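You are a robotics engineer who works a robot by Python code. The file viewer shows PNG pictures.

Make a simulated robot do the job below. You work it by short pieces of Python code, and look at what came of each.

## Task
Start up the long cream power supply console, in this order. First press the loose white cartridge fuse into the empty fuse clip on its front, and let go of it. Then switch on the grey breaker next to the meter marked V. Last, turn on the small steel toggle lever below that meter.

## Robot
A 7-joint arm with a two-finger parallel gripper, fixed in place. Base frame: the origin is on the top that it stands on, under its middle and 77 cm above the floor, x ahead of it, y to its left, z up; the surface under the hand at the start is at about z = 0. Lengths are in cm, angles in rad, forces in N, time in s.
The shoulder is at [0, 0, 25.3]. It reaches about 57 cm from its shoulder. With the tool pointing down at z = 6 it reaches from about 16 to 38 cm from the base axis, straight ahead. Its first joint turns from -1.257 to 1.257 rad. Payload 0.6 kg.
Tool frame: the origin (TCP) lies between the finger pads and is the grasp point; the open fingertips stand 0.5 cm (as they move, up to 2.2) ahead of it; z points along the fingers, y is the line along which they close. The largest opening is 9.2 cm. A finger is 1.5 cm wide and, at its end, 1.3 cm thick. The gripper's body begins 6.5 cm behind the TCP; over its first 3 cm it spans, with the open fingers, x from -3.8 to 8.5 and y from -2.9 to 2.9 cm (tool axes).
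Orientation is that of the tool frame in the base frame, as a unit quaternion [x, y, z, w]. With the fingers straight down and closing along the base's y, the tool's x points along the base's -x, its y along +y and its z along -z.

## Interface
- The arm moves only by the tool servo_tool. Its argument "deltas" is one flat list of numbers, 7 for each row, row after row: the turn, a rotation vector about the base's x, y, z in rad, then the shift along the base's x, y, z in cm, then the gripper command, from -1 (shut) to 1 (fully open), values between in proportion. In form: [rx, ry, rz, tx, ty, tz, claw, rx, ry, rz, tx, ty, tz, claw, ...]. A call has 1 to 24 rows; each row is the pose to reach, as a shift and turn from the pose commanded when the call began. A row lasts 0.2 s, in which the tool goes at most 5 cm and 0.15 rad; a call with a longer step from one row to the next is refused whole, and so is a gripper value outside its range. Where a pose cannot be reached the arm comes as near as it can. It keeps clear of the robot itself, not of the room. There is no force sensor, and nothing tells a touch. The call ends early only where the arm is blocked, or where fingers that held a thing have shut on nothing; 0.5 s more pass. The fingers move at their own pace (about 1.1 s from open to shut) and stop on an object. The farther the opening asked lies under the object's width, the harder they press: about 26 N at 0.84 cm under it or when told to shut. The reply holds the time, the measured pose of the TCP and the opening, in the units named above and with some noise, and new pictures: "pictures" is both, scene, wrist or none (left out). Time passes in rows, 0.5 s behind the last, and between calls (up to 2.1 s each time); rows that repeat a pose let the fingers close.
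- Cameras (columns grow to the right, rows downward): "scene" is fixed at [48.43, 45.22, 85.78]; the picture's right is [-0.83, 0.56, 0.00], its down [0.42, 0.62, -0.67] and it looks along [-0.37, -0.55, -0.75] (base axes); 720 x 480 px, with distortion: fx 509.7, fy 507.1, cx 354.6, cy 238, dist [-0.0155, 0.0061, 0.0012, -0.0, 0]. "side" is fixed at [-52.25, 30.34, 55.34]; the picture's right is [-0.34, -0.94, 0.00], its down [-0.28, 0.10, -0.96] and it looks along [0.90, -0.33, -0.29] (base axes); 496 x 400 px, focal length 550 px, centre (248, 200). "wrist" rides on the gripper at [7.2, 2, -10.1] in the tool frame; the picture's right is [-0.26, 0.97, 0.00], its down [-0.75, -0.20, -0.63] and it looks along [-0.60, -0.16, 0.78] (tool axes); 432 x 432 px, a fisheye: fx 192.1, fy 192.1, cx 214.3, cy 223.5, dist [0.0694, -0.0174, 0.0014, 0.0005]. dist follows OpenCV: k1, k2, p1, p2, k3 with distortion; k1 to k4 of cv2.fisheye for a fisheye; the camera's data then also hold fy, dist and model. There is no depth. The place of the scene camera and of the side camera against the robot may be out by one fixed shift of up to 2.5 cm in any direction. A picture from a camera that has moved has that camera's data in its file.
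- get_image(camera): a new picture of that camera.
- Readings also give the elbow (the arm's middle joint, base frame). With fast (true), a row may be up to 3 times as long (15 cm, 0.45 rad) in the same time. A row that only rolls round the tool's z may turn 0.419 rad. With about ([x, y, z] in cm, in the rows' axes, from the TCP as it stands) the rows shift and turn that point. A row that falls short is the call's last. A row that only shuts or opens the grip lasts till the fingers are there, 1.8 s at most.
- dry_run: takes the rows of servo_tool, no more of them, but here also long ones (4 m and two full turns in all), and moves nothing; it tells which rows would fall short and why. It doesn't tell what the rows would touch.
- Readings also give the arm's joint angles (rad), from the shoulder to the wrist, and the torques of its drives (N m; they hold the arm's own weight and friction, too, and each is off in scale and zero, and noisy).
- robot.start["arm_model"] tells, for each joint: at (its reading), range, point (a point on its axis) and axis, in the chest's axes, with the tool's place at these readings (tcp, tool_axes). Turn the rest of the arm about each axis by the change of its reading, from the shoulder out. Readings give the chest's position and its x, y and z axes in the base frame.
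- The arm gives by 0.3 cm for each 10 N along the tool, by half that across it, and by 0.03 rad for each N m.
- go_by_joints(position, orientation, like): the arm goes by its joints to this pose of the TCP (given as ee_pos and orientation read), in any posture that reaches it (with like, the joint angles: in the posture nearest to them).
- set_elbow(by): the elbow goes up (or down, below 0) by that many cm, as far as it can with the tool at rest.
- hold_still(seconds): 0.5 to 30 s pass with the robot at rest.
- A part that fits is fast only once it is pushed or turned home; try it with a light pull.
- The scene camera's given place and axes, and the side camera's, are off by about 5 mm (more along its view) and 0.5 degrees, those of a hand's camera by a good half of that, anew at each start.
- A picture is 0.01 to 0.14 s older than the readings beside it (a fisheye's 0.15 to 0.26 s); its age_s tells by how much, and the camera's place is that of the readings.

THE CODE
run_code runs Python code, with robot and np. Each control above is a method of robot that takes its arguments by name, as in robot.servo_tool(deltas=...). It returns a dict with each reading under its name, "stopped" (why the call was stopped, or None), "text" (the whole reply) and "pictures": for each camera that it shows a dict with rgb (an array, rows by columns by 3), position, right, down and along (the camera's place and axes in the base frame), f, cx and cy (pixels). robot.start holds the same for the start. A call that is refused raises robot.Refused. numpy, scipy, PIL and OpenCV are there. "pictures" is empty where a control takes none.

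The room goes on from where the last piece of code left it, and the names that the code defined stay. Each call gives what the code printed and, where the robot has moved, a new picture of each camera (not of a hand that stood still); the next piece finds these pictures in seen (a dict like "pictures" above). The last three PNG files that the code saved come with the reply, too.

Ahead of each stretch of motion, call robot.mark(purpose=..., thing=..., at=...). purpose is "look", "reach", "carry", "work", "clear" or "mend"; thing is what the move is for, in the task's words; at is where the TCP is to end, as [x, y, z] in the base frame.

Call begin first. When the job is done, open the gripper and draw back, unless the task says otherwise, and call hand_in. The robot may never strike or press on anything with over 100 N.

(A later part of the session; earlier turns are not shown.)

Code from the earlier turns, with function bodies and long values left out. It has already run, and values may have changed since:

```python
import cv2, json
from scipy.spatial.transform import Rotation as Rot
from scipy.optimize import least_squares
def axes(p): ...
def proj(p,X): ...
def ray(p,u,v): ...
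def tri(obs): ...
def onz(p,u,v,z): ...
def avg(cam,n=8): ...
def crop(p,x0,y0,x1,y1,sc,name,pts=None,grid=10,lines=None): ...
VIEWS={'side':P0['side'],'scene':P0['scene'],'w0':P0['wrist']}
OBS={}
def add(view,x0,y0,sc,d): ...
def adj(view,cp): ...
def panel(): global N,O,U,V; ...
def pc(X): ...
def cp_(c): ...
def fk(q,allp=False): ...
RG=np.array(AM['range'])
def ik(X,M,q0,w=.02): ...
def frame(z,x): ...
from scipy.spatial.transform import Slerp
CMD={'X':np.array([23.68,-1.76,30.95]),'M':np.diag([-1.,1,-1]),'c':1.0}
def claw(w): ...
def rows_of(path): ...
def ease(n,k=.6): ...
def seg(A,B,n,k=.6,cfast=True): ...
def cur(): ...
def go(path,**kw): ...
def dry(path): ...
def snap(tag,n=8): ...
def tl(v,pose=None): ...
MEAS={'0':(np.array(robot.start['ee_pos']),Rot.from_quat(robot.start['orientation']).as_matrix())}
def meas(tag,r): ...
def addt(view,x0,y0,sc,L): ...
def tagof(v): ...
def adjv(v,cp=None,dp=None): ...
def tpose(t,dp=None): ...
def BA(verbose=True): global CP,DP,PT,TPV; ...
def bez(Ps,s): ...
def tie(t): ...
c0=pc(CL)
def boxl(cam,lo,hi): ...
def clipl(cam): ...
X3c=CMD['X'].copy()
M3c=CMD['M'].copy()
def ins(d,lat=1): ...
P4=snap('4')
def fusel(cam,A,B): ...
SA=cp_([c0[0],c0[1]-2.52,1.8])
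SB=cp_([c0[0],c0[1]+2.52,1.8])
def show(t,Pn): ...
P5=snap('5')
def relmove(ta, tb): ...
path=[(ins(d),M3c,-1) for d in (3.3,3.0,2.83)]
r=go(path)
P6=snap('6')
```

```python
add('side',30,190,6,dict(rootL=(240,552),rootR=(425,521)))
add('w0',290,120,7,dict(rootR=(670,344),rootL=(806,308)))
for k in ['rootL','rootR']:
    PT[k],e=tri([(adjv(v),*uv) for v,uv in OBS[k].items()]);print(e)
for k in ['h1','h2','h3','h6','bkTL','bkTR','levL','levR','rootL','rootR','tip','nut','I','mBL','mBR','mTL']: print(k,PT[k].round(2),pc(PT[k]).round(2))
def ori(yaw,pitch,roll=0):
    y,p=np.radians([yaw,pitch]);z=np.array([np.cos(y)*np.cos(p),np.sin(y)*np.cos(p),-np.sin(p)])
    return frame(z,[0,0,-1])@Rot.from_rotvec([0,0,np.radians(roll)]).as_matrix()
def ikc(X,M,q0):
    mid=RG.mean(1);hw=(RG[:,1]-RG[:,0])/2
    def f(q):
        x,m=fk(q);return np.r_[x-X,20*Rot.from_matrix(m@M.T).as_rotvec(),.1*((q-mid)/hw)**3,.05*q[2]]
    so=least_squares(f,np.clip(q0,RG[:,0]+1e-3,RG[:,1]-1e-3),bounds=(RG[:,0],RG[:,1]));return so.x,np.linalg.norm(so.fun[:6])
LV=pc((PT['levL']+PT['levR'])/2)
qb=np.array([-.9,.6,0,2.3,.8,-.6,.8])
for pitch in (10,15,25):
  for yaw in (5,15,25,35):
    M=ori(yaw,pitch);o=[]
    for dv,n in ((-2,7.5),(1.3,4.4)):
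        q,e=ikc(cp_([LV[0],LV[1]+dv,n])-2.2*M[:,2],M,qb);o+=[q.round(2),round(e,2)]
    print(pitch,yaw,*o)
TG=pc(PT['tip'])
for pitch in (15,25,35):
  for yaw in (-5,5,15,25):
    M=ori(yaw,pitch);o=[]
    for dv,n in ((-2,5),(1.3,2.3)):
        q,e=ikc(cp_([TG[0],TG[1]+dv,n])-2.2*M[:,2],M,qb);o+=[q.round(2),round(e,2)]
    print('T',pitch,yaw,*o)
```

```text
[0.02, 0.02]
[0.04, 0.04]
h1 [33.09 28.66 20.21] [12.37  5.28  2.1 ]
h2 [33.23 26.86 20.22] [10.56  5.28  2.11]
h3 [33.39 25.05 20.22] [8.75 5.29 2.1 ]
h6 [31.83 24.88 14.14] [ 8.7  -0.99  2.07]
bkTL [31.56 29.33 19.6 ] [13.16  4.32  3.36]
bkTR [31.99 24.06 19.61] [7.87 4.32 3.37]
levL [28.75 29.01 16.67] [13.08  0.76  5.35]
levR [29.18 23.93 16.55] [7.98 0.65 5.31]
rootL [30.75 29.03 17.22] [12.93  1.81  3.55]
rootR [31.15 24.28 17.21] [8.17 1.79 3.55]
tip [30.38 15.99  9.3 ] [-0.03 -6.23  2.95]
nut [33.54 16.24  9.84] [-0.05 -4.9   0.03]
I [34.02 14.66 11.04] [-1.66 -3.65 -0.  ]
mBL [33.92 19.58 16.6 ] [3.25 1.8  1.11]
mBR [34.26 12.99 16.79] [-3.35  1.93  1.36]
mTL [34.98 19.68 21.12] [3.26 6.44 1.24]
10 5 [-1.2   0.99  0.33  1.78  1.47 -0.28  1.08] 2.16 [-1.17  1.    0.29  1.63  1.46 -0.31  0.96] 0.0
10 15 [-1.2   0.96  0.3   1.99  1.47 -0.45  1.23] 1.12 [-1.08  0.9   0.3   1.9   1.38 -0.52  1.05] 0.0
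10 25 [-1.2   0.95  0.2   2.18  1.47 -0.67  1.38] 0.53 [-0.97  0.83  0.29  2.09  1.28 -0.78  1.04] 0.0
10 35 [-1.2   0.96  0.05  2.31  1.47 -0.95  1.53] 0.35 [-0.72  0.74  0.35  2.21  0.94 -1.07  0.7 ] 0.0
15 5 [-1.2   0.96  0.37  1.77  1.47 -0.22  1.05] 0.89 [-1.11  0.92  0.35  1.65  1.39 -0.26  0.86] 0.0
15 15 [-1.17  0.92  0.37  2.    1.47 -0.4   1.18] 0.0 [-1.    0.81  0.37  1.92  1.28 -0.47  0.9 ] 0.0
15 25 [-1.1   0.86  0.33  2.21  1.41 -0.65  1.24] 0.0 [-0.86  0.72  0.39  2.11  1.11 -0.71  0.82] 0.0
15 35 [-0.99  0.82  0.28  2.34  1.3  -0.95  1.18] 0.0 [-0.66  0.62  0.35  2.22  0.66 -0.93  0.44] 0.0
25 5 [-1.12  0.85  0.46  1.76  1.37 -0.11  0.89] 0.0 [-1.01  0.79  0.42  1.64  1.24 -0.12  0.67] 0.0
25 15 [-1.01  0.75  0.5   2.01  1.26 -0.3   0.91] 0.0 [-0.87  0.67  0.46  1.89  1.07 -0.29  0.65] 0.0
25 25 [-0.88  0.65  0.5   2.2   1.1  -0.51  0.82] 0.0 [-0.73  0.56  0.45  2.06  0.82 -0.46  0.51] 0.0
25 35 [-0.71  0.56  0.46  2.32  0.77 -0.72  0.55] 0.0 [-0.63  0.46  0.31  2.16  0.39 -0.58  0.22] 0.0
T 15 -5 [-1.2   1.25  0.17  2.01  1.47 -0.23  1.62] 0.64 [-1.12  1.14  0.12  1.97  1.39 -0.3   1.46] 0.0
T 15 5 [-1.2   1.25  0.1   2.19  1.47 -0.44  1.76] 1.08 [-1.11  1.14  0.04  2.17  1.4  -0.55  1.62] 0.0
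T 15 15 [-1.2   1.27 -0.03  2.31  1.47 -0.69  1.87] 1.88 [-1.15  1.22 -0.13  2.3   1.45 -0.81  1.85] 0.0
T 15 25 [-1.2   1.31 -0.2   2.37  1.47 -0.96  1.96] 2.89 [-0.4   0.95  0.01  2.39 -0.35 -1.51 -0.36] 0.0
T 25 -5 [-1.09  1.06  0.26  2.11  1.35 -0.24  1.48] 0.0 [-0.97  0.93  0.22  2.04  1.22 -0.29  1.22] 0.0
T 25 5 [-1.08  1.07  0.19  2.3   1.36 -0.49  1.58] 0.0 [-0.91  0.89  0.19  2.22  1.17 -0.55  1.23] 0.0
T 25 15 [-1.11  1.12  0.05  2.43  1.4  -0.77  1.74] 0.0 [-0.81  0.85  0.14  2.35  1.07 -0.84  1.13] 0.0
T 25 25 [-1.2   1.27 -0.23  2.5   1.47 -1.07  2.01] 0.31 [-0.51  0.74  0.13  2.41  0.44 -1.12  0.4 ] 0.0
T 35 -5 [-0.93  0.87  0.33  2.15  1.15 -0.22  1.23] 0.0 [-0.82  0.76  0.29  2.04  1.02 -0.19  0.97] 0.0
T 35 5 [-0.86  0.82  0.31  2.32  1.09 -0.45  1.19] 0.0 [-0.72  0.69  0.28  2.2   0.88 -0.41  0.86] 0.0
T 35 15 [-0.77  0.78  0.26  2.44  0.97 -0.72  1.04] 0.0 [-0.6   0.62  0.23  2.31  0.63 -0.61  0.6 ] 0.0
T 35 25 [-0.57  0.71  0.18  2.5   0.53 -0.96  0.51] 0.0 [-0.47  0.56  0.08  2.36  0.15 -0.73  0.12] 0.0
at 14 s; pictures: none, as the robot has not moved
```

```python
co=claw(3.2)
path=[(ins(3.0),M3c,-1),(ins(3.0),M3c,co)]+[(ins(d),M3c,co) for d in (2.4,1.3,0.2)]
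robot.mark(purpose='clear',thing='white cartridge fuse',at=path[-1][0].tolist())
r=go(path);meas('7',r);P7=snap('7');tie('7')
crop(P7['wrist'],170,120,270,240,8,'a.png')
crop(P7['scene'],215,250,280,310,16,'b.png',lines=fusel(adjv('scene7'),SA,SB))
TZ=2.2
def tippose(c,M,g=-1): return (cp_(c)-TZ*M[:,2],M,g)
a=pc(CMD['X']+TZ*CMD['M'][:,2]);b=np.array([10.55,-1.1,7.3]);print(a)
Mb=ori(22,18);sl=Slerp([0,1],Rot.from_matrix([CMD['M'],Mb]))
path=[]
for s in ease(20,.6):
    M=sl(min(s,1)).as_matrix();M=Rot.from_rotvec(M[:,1]*np.radians(36)*np.sin(np.pi*min(s,1)**.85)).as_matrix()@M
    path.append(tippose(bez([a,a+[9,1,1],b+[-9,1,0],b],s),M,co if s<.2 else -1))
dry(path)
q=np.array(r['joint angles']);Mp=CMD['M']
for X,M,c in path:
    q,e=ik(X,M,q);print(X.round(1),pc(X+TZ*M[:,2]).round(1),q.round(2),round(e,2),round(Rot.from_matrix(M@Mp.T).magnitude(),3));Mp=M
```

```text
t: 15.8
ee_pos: [31.78, -8.4, 19.1]
orientation: [-0.036, 0.792, 0.027, 0.609]
opening: 3.26
joint angles: [0.874, 0.614, -0.012, 2.433, -1.213, -0.546, -1.297]
joint torques: [0.48, -3.61, 0.28, -1.1, -1.02, -0.14, 0.06]
elbow: [8.05, -9.79, 39.47]
joints allow a turn about the tool's z of: [4.189, -1.571]
chest position: [-0.03, 0.1, 25.3]
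chest axes: [[1.0, 0.0, 0.0], [0.0, 1.0, 0.0], [0.0, 0.0, 1.0]]
stopped None err [ 0.15  0.05 -0.05] [-0.001  0.     0.003]
7 meas-cmd [ 0.15  0.05 -0.05] cam-cmd [-0.04 -0.02 -0.06]
[-24.48477495   3.08185393   4.05103166]
every row is in reach
[31.6 -7.8 19.4] [-23.8   3.1   4.1] [ 0.8   0.46 -0.03  2.44 -1.02 -0.5  -1.06] 0.0 0.085
[31.5 -6.9 19.7] [-22.9   3.2   4.2] [ 0.72  0.31 -0.01  2.43 -0.83 -0.42 -0.84] 0.0 0.089
[31.4 -5.7 19.9] [-21.7   3.2   4.4] [ 0.64  0.19  0.02  2.41 -0.65 -0.3  -0.65] 0.0 0.095
[31.2 -4.3 20.1] [-20.2   3.2   4.5] [ 0.56  0.1   0.08  2.38 -0.49 -0.16 -0.49] 0.0 0.096
[30.9 -2.6 20.3] [-18.5   3.1   4.7] [ 0.49  0.04  0.14  2.33 -0.36 -0.03 -0.36] 0.0 0.091
[30.6 -0.6 20.3] [-16.5   3.    5. ] [ 0.42  0.01  0.21  2.29 -0.26  0.09 -0.25] 0.0 0.08
[30.2  1.5 20.2] [-14.3   2.8   5.2] [ 0.35 -0.    0.28  2.26 -0.17  0.18 -0.16] 0.0 0.064
[29.8  3.8 20.1] [-12.    2.5   5.5] [ 0.28 -0.    0.35  2.24 -0.09  0.23 -0.09] 0.0 0.045
[29.3  6.2 19.8] [-9.5  2.1  5.8] [ 0.21  0.    0.42  2.23 -0.    0.25 -0.01] 0.0 0.026
[28.7  8.7 19.5] [-7.   1.7  6.1] [0.14 0.02 0.49 2.24 0.08 0.22 0.07] 0.0 0.02
[28.1 11.1 19.2] [-4.4  1.3  6.3] [0.05 0.04 0.57 2.26 0.18 0.16 0.15] 0.0 0.034
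[27.5 13.5 18.7] [-2.   0.9  6.5] [-0.04  0.09  0.64  2.29  0.31  0.07  0.25] 0.0 0.051
[26.9 15.8 18.3] [0.4 0.5 6.8] [-0.16  0.16  0.7   2.31  0.47 -0.04  0.35] 0.0 0.065
[26.3 17.9 17.9] [2.6 0.1 6.9] [-0.3   0.26  0.73  2.32  0.65 -0.15  0.46] 0.0 0.074
[25.9 19.8 17.4] [ 4.5 -0.2  7.1] [-0.44  0.38  0.73  2.31  0.84 -0.27  0.59] 0.0 0.079
[25.5 21.4 17.1] [ 6.3 -0.5  7.2] [-0.59  0.5   0.71  2.29  1.02 -0.37  0.71] 0.0 0.078
[25.2 22.8 16.7] [ 7.7 -0.7  7.2] [-0.71  0.61  0.67  2.26  1.17 -0.45  0.83] 0.0 0.073
[24.9 24.  16.4] [ 8.9 -0.9  7.3] [-0.81  0.71  0.63  2.22  1.29 -0.51  0.93] 0.0 0.065
[24.8 24.9 16.2] [ 9.9 -1.   7.3] [-0.88  0.79  0.59  2.18  1.38 -0.55  1.01] 0.0 0.054
[24.7 25.5 16.1] [10.6 -1.1  7.3] [-0.93  0.85  0.56  2.14  1.44 -0.58  1.07] 0.0 0.04
at 16 s; pictures: scene, wrist, side, a.png, b.png
```

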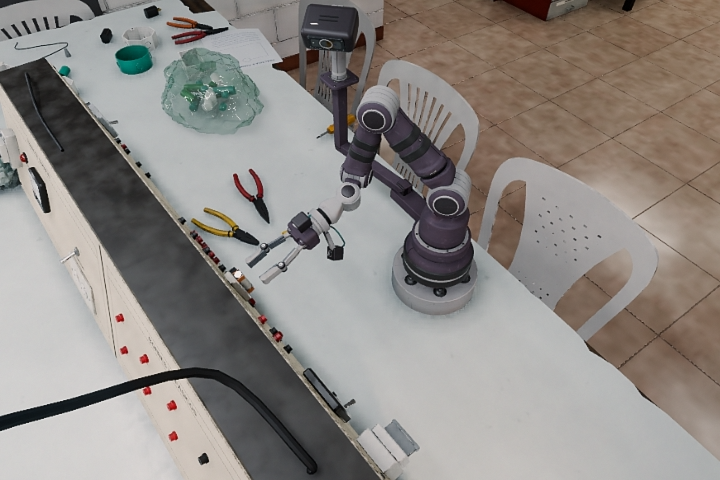

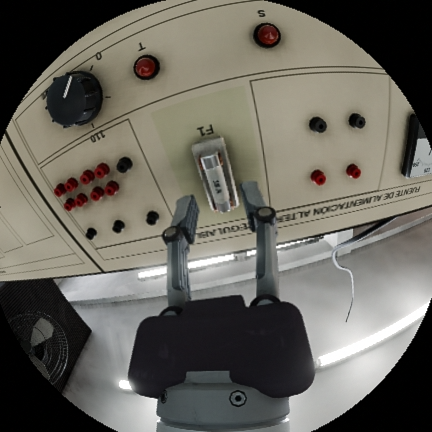

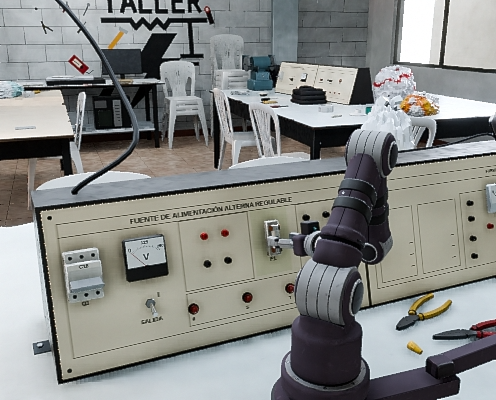

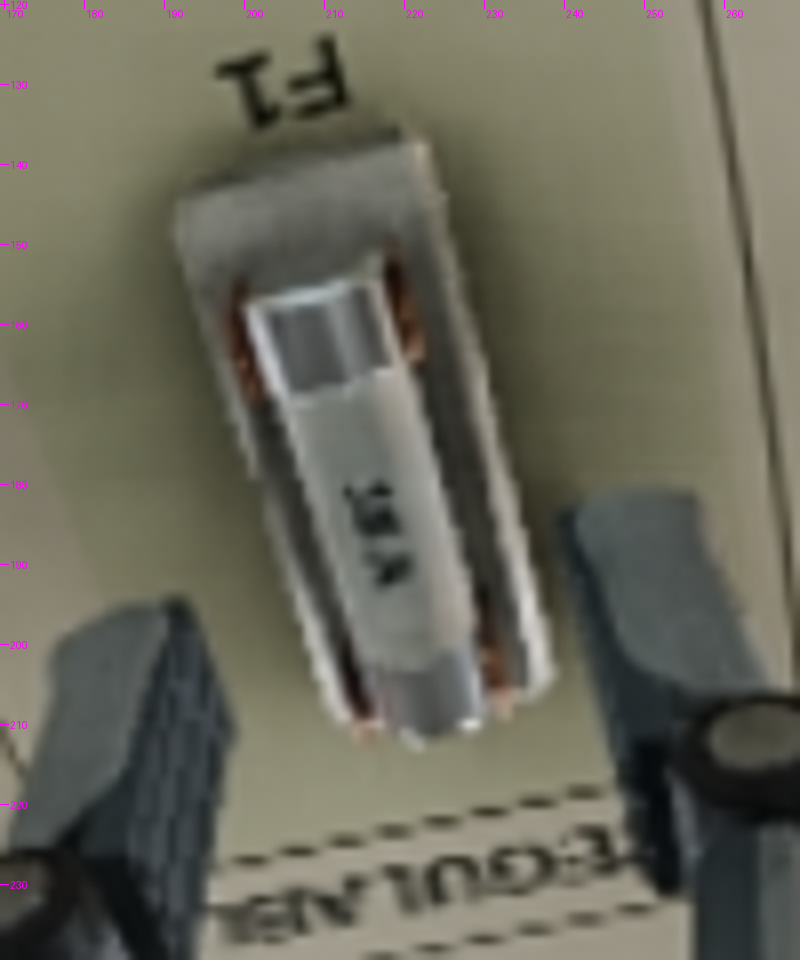

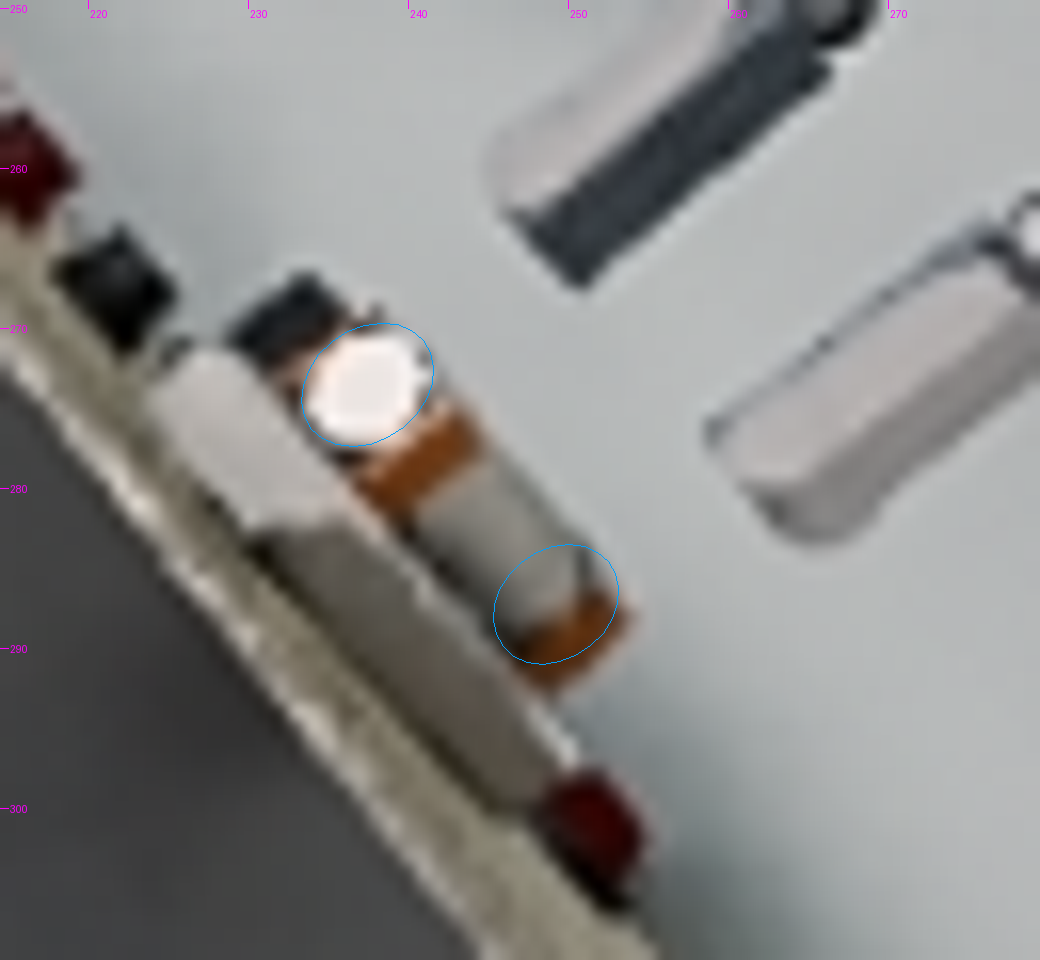

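```python
path=[]
for s in ease(16,.6):
    M=sl(min(s,1)).as_matrix();M=Rot.from_rotvec(M[:,1]*np.radians(32)*np.sin(np.pi*min(s,1)**.85)).as_matrix()@M
    path.append(tippose(bez([a,a+[9,1,1],b+[-9,1,0],b+[0,0,-.3]],s),M,co if s<.1 else -1))
t=robot.dry_run(deltas=rows_of(path))['text'];print(t)
assert 'every row is in reach' in t
robot.mark(purpose='reach',thing='grey breaker next to the V meter',at=path[-1][0].tolist())
r=go(path);meas('8',r);P8=snap('8');tie('8')
crop(P8['wrist'],0,0,432,432,3,'c.png',proj(adjv('w8'),list(PT.values())),grid=20)
crop(P8['wrist'],140,120,280,250,8,'a.png',proj(adjv('w8'),list(PT.values())))
crop(P8['scene'],340,370,480,480,8,'b.png',proj(adjv('scene8'),tl([[.75,0,2.2],[-.75,0,2.2]],tpose('8'))))
```

```text
every row is in reach
t: 19.6
ee_pos: [24.99, 25.6, 16.15]
orientation: [-0.154, 0.793, 0.113, 0.579]
opening: 0.0
joint angles: [-0.983, 0.827, 0.473, 2.14, 1.375, -0.578, 1.07]
joint torques: [-0.35, -3.63, -0.09, -1.12, 0.93, -0.42, 0.05]
elbow: [7.69, 13.31, 36.57]
joints allow a turn about the tool's z of: [1.92, -4.014]
chest position: [-0.03, 0.1, 25.3]
chest axes: [[1.0, 0.0, 0.0], [0.0, 1.0, 0.0], [0.0, 0.0, 1.0]]
stopped None err [0.04 0.07 0.18] [ 0.003 -0.004  0.   ]
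8 meas-cmd [0.04 0.07 0.18] cam-cmd [-0.09 -0.04 -0.07]
at 20 s; pictures: scene, wrist, side, c.png, a.png, b.png
```

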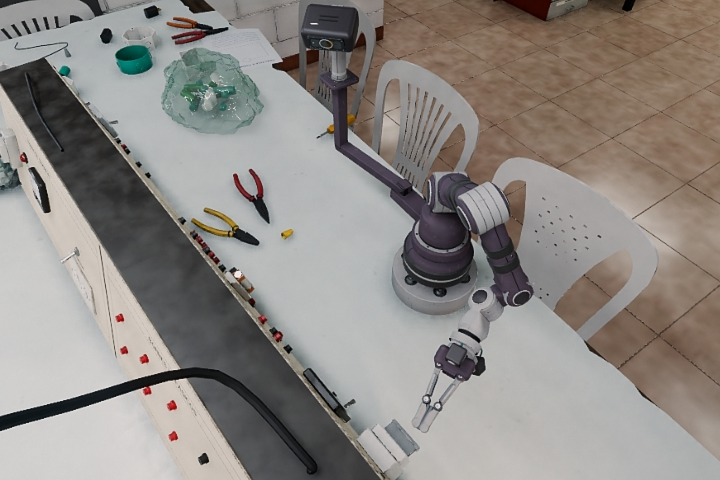

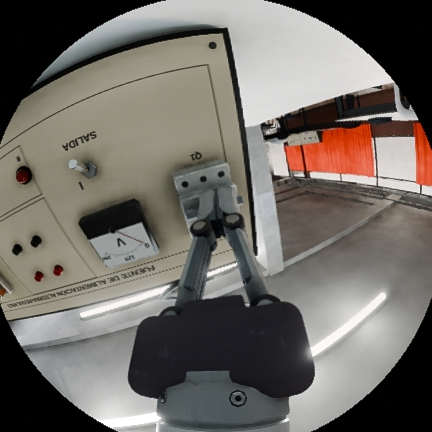

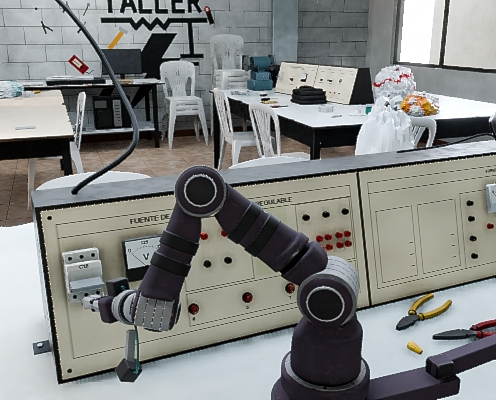

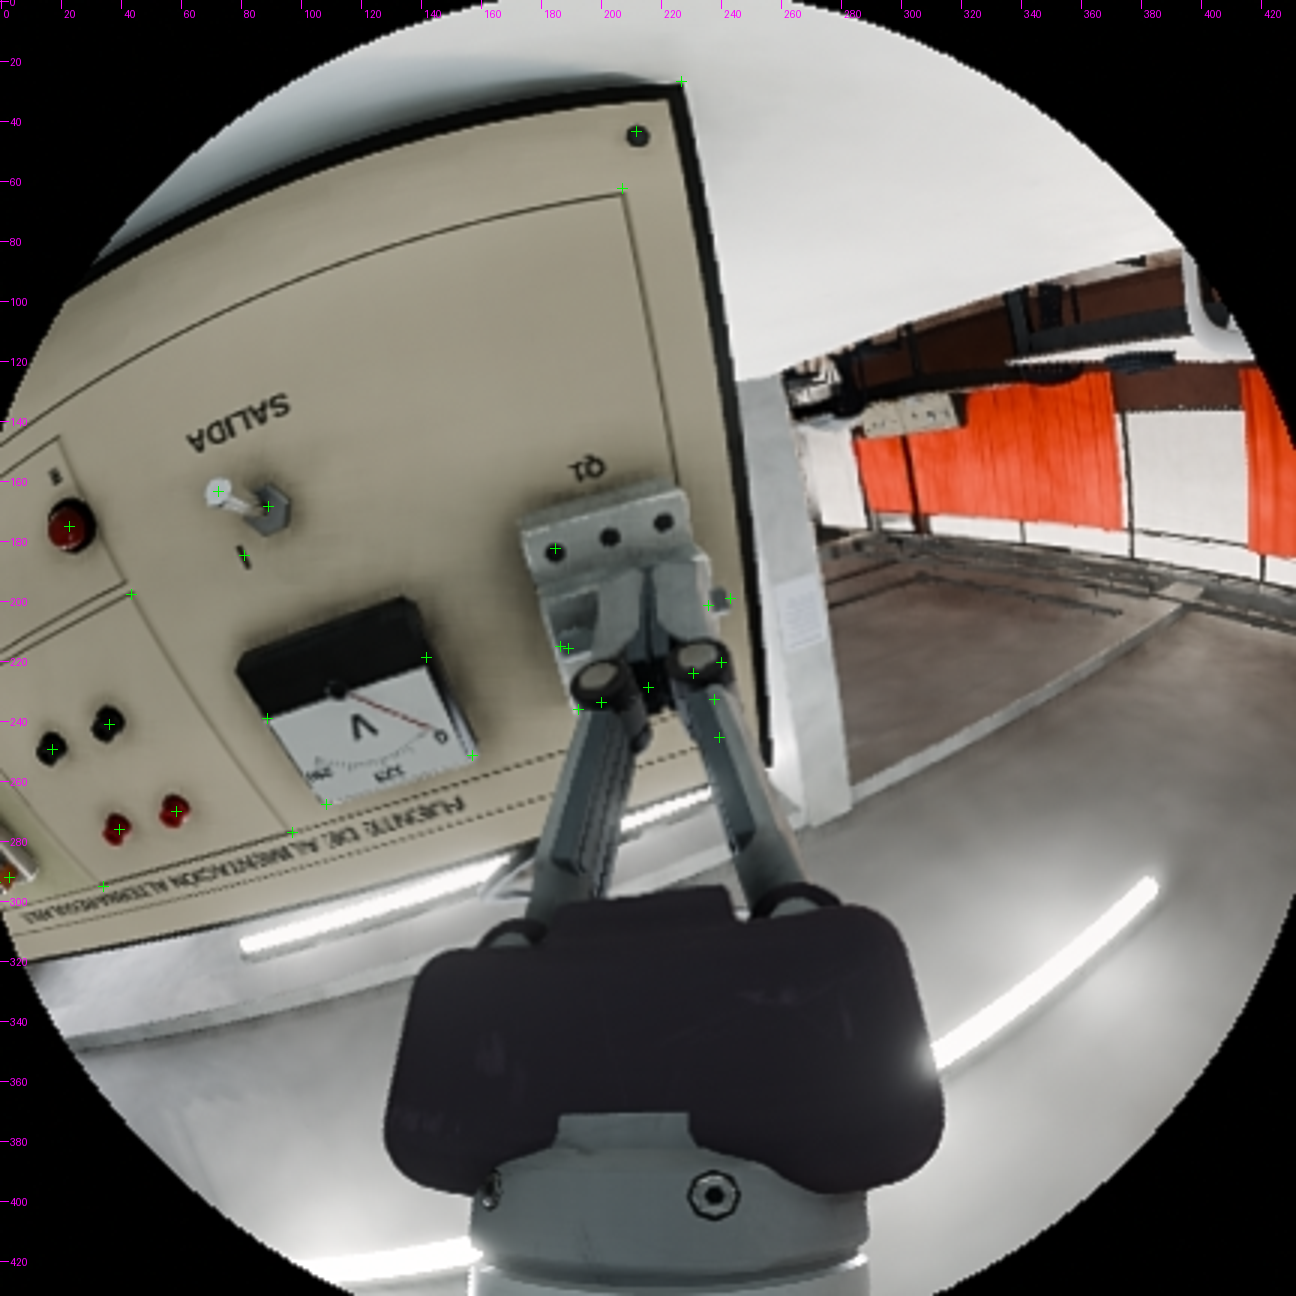

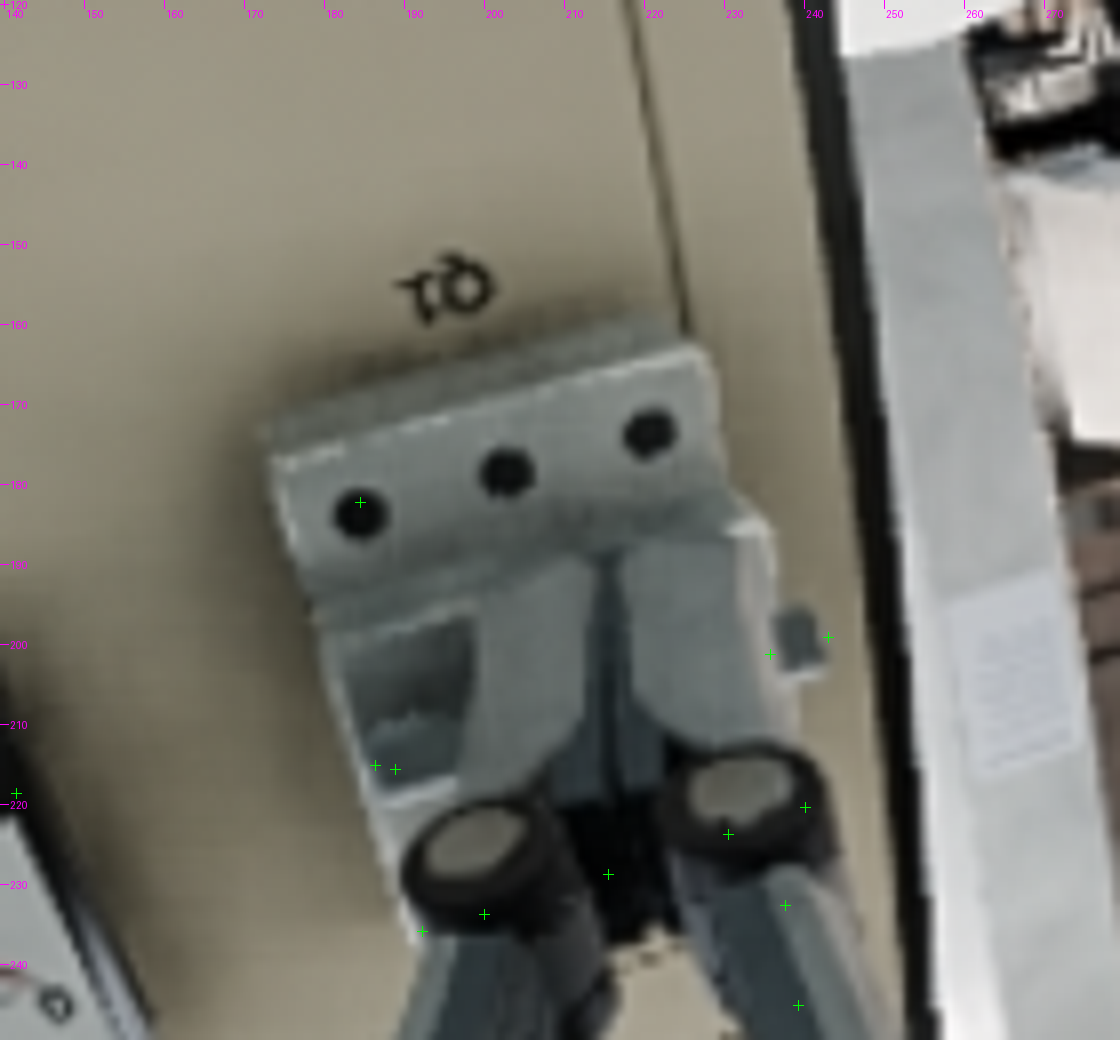

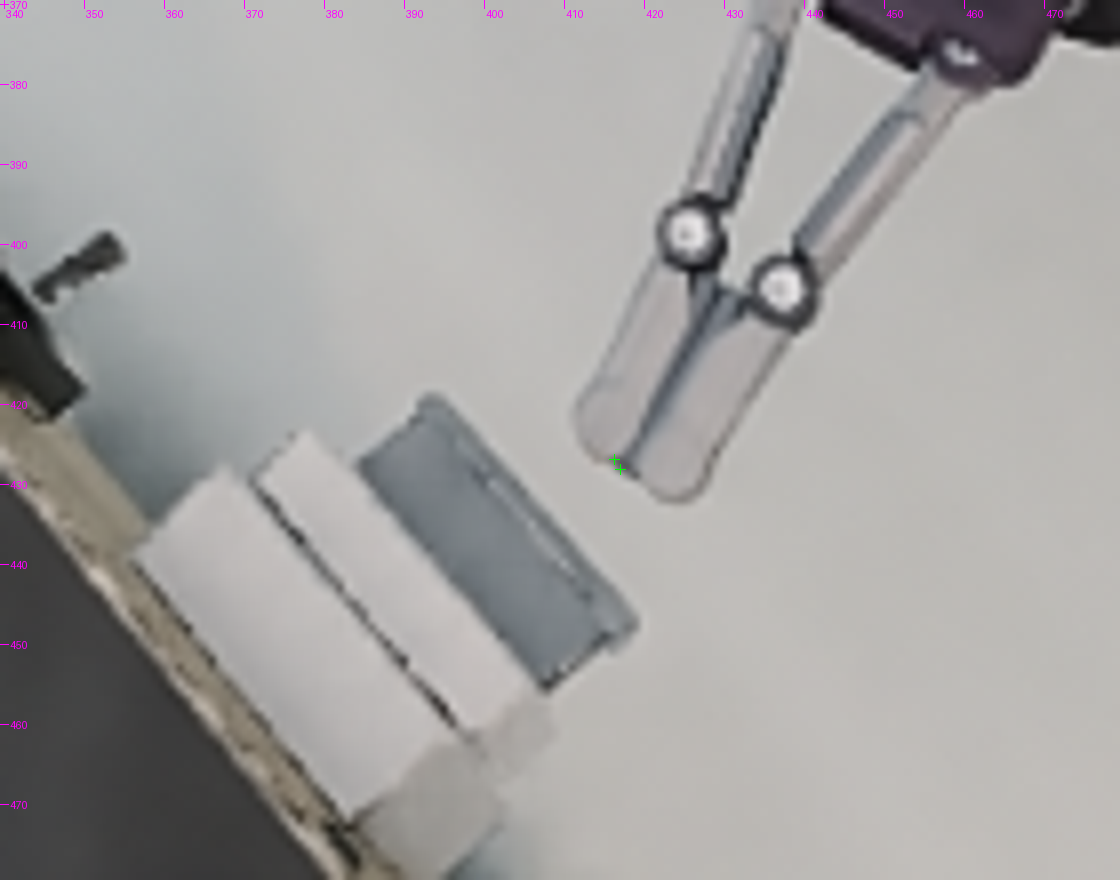

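```python
ub=10.5
way=[(-1.1,6.2),(-1.1,5.2),(-1.0,4.45),(-.6,4.2),(-.15,4.3),(.3,4.42),(.75,4.5),(1.2,4.5),(1.6,4.45),(1.9,4.4)]
path=[tippose([ub,v,n],Mb) for v,n in way]
t=robot.dry_run(deltas=rows_of(path))['text'];print(t);assert 'every row is in reach' in t
robot.mark(purpose='work',thing='grey breaker next to the V meter',at=path[-1][0].tolist())
r=go(path);meas('9',r);P9=snap('9');tie('9')
crop(P9['wrist'],40,120,290,290,5,'a.png')
crop(P9['scene'],340,370,480,480,8,'b.png')
crop(P9['side'],45,225,175,335,8,'c.png')
```

```text
every row is in reach
t: 22.1
ee_pos: [28.17, 25.77, 17.7]
orientation: [-0.155, 0.797, 0.113, 0.572]
opening: 0.0
joint angles: [-0.878, 0.702, 0.393, 2.063, 1.079, -0.579, 0.78]
joint torques: [1.36, -9.61, -0.96, -4.54, 2.98, -2.47, -0.08]
elbow: [8.34, 11.07, 38.72]
joints allow a turn about the tool's z of: [2.269, -3.84]
chest position: [-0.03, 0.1, 25.3]
chest axes: [[1.0, 0.0, -0.0001], [0.0, 1.0, -0.0001], [0.0001, 0.0001, 1.0]]
stopped None err [-0.06  0.01 -0.51] [-0.002  0.011  0.002]
9 meas-cmd [-0.06  0.01 -0.51] cam-cmd [-0.16 -0.09 -0.46]
at 22 s; pictures: scene, wrist, side, a.png, b.png, c.png
```

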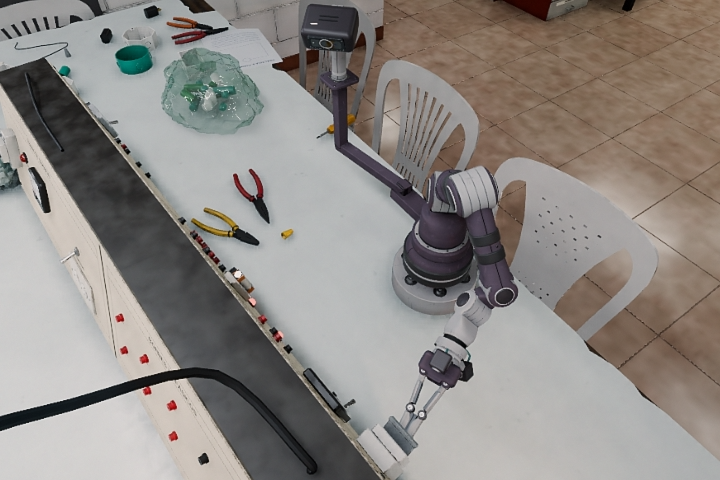

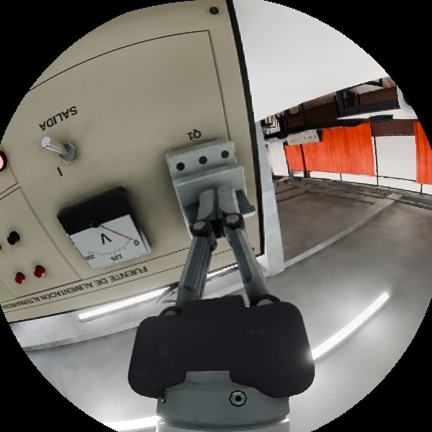

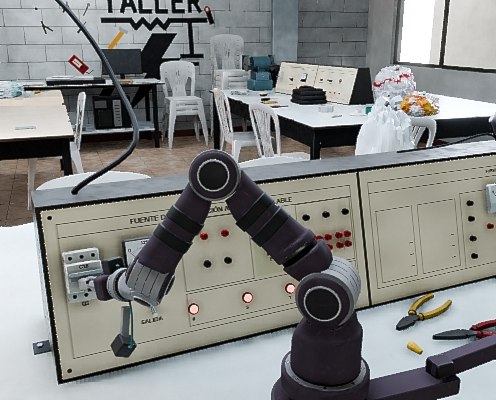

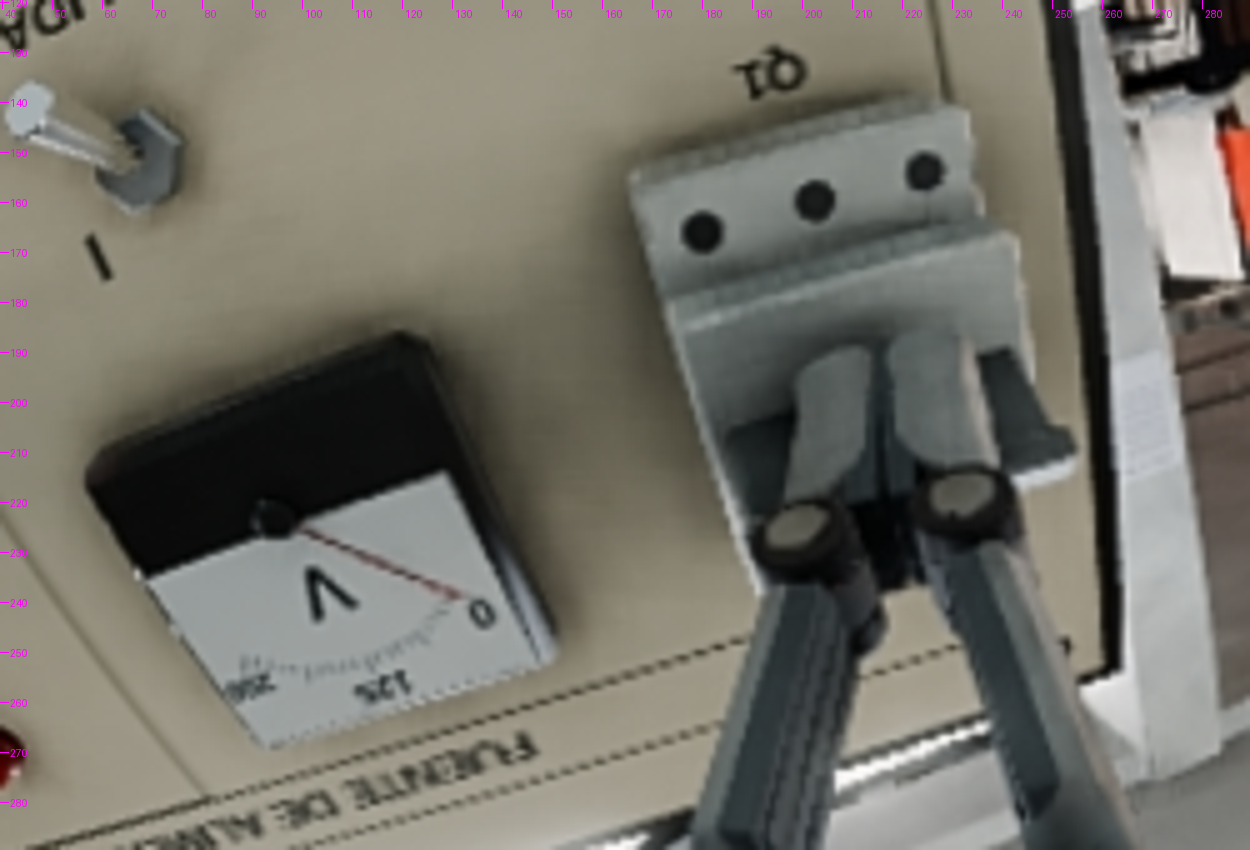

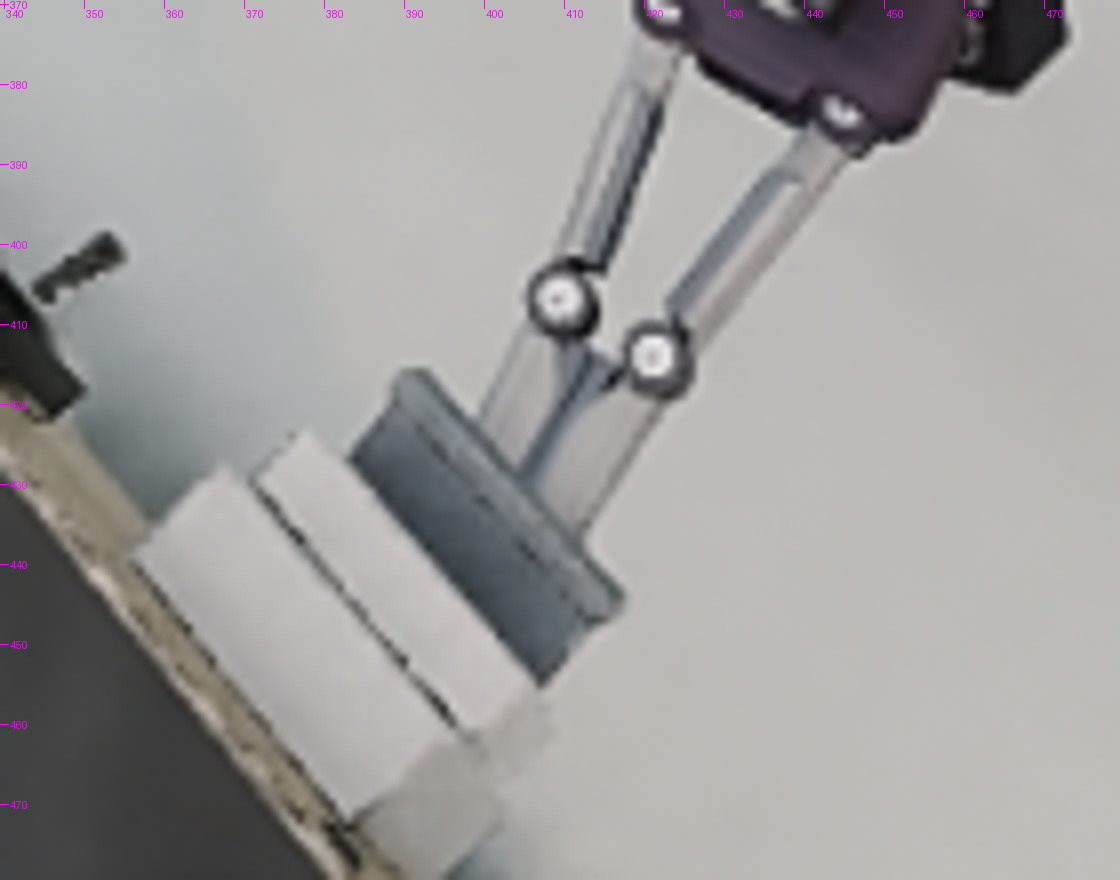

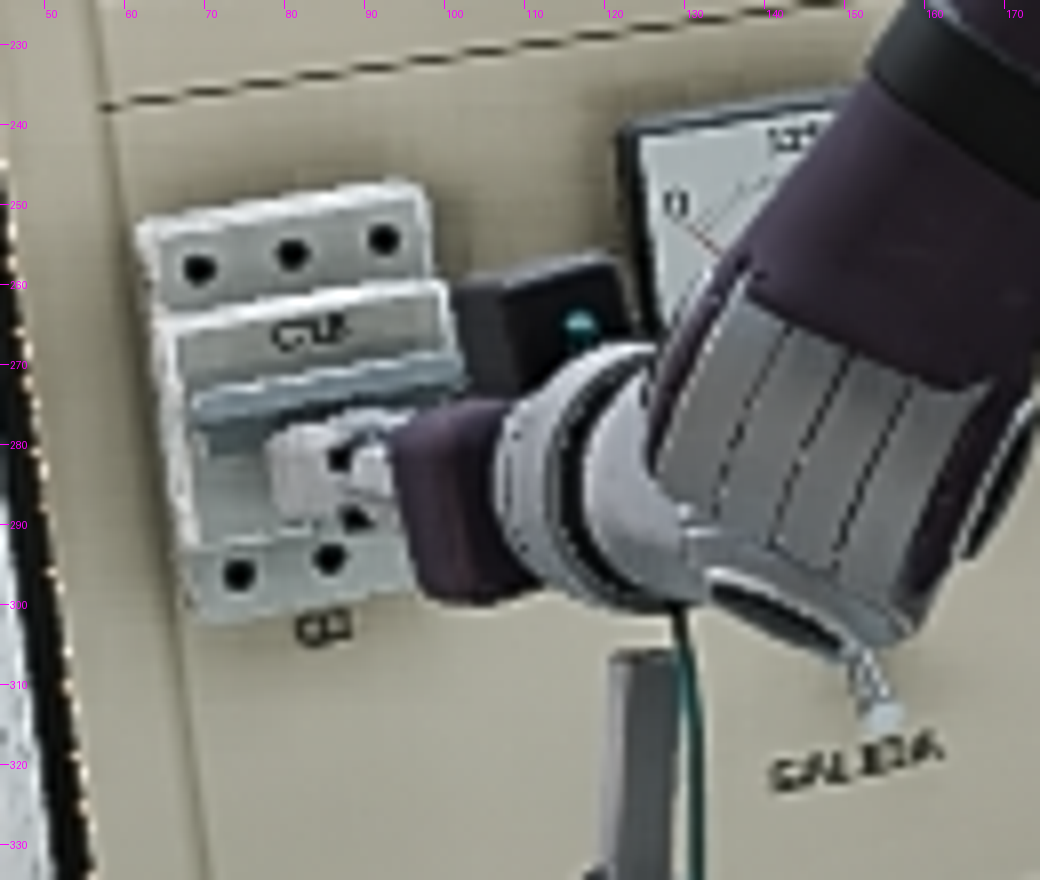

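```python
add('w8',0,0,3,dict(scrBL=(638,136),frBL=(624,193),cBL=(684,85),h4=(663,522),h5=(610,537),h6=(555,552),tip=(218,492),nut=(267,508),I=(243,556),lR=(71,524),b1=(107,723),b2=(51,748),r1=(174,810),r2=(116,829)))
add('w9',40,120,5,dict(h4=(925,171),h5=(815,200),h6=(703,232),tip=(29,107),nut=(139,161),I=(98,257)))
OLD=(O.copy(),U.copy(),V.copy(),N.copy())
BA(['tip','nut','I','h5','h6'])
for k in ['tip','nut','I','h5']: print(k,pc(PT[k]).round(2))
TG=pc(PT['tip']);NU=pc(PT['nut'])
Mt=ori(10,24);a=np.array([ub,1.9,4.4]);b=np.array([TG[0],TG[1]-1.75,4.2])
sl=Slerp([0,1],Rot.from_matrix([Mb,Mt]))
path=[tippose([ub,1.1,4.6],Mb)]
for s in ease(10,.6):
    path.append(tippose(bez([[ub,1.1,4.6],[ub,-1.5,7.5],b+[3,-.3,2.5],b],s),sl(min(s,1)).as_matrix()))
t=robot.dry_run(deltas=rows_of(path))['text'];print(t)
for X,M,c in path: print(pc(X+TZ*M[:,2]).round(1),tl([[10.3,2,-11],[8.5,0,-6.5]],(X,M))[:,2].round(1))
assert 'every row is in reach' in t
robot.mark(purpose='reach',thing='small steel toggle lever below the V meter',at=path[-1][0].tolist())
r=go(path);meas('10',r);P10=snap('10');tie('10')
crop(P10['wrist'],140,130,290,290,7,'a.png',proj(adjv('w10'),[PT[k] for k in ['tip','nut','I']]))
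crop(P10['scene'],310,350,440,480,8,'b.png',proj(adjv('scene10'),tl([[.75,0,2.2],[-.75,0,2.2]],tpose('10'))))
crop(P10['side'],45,225,195,355,7,'c.png')
```

```text
cp [-0.153 -1.198 -0.642 -0.327  0.208  0.01   0.001  0.001  0.     0.305 -0.367 -0.09   0.005  0.004 -0.001 -0.225  0.052  0.372  0.002  0.     0.004]
{'0': array([ 0.037, -0.013, -0.01 , -0.   , -0.001, -0.   ]), '1': array([-0.012, -0.019,  0.031, -0.   , -0.   ,  0.   ]), '2': array([ 0.009, -0.003,  0.016,  0.   , -0.   , -0.   ]), '3': array([-0.027,  0.017, -0.038,  0.002,  0.001,  0.   ]), '4': array([-0.,  0., -0.,  0.,  0.,  0.]), '5': array([ 0., -0., -0.,  0.,  0., -0.]), '6': array([ 0., -0.,  0.,  0., -0.,  0.]), '7': array([-0.,  0., -0.,  0.,  0., -0.]), '8': array([-0.012, -0.037, -0.033, -0.003,  0.   , -0.   ]), '9': array([ 0.006,  0.066,  0.043,  0.001, -0.   ,  0.001])}
{'n0': array([0.72, 4.72, 0.43]), 'f0': array([-0.75,  4.73,  0.48]), 'n1': array([0.75, 1.88, 1.94]), 'f1': array([-0.74,  1.85,  2.02]), 'pin1': array([ 0.8 ,  2.87, -1.78]), 'pin0': array([ 1.1,  5.3, -2.8]), 'pinA': array([ 0.78,  1.67, -1.65]), 'pinB': array([-0.72,  1.63, -1.62]), 'hA': array([2.64, 0.02, 1.74]), 'hB': array([-2.31, -0.01,  1.6 ])}
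toolres [ 0.5  0.6  0.1  0.1  0.  -0.7 -0.1 -0.1 -0.2 -0.   0.3 -0.1  0.1  0.5 -0.1 -0.3 -0.4 -0.5  0.1 -0.2  0.7 -0.3 -0.  -0.2  0.   0.3 -0.3  0.3 -0.  -0.2  0.   0.3 -0.1 -0.1  0.4 -0.4 -0.4  0.3  0.2
  0.   0.1  0.2 -0.2  0.  -0.  -0.   0.3 -0.4  0.1 -0.5]
h5 [31.64 26.59 14.22] [0.17 0.06 0.05] {'side': 0.2, 'w8': 0.3, 'w9': 0.3}
h6 [31.76 24.78 14.22] [0.11 0.05 0.05] {'side': 0.2, 'w0': 0.4, 'w8': 0.1, 'w9': 0.1}
tip [30.35 15.93  9.32] [0.08 0.05 0.06] {'side': 0.3, 'w0': 0.6, 'scene': 0.3, 'w8': 0.1, 'w9': 0.1}
nut [33.44 16.14  9.92] [0.11 0.06 0.06] {'side': 0.2, 'w0': 0.1, 'w8': 0.3, 'w9': 0.4}
I [33.97 14.6  11.06] [0.1  0.06 0.06] {'side': 0.1, 'w0': 0.0, 'w8': 0.1, 'w9': 0.0}
tip [-0.09 -6.22  2.99]
nut [-0.14 -4.85  0.15]
I [-1.72 -3.64  0.05]
h5 [10.42 -0.92  2.14]
every row is in reach
[10.5  1.1  4.6] [11.1 11.4]
[10.4  0.6  5.1] [10.8 11.1]
[10.1 -0.2  5.6] [10.3 10.5]
[ 9.3 -1.5  6.1] [9.4 9.6]
[ 8.  -2.9  6.4] [8.3 8.4]
[ 6.3 -4.5  6.4] [7. 7.]
[ 4.5 -6.   6.2] [5.7 5.7]
[ 2.8 -7.   5.7] [4.8 4.7]
[ 1.4 -7.7  5.2] [4.2 4. ]
[ 0.5 -8.   4.6] [3.9 3.8]
[-0.1 -8.   4.2] [3.9 3.7]
t: 24.7
ee_pos: [26.72, 15.42, 8.77]
orientation: [-0.073, 0.835, 0.049, 0.543]
opening: 0.0
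joint angles: [-1.07, 1.101, 0.11, 2.342, 1.37, -0.656, 1.637]
joint torques: [0.51, -4.04, -0.66, 0.02, 0.8, 0.01, 0.0]
elbow: [8.36, 16.11, 31.96]
joints allow a turn about the tool's z of: [1.396, -4.538]
chest position: [-0.03, 0.1, 25.3]
chest axes: [[1.0, 0.0, 0.0], [0.0, 1.0, 0.0], [0.0, 0.0, 1.0]]
stopped None err [-0.04 -0.02 -0.06] [ 0.003 -0.001  0.002]
10 meas-cmd [-0.04 -0.02 -0.06] cam-cmd [ 0.09 -0.05  0.08]
at 25 s; pictures: scene, wrist, side, a.png, b.png, c.png
```

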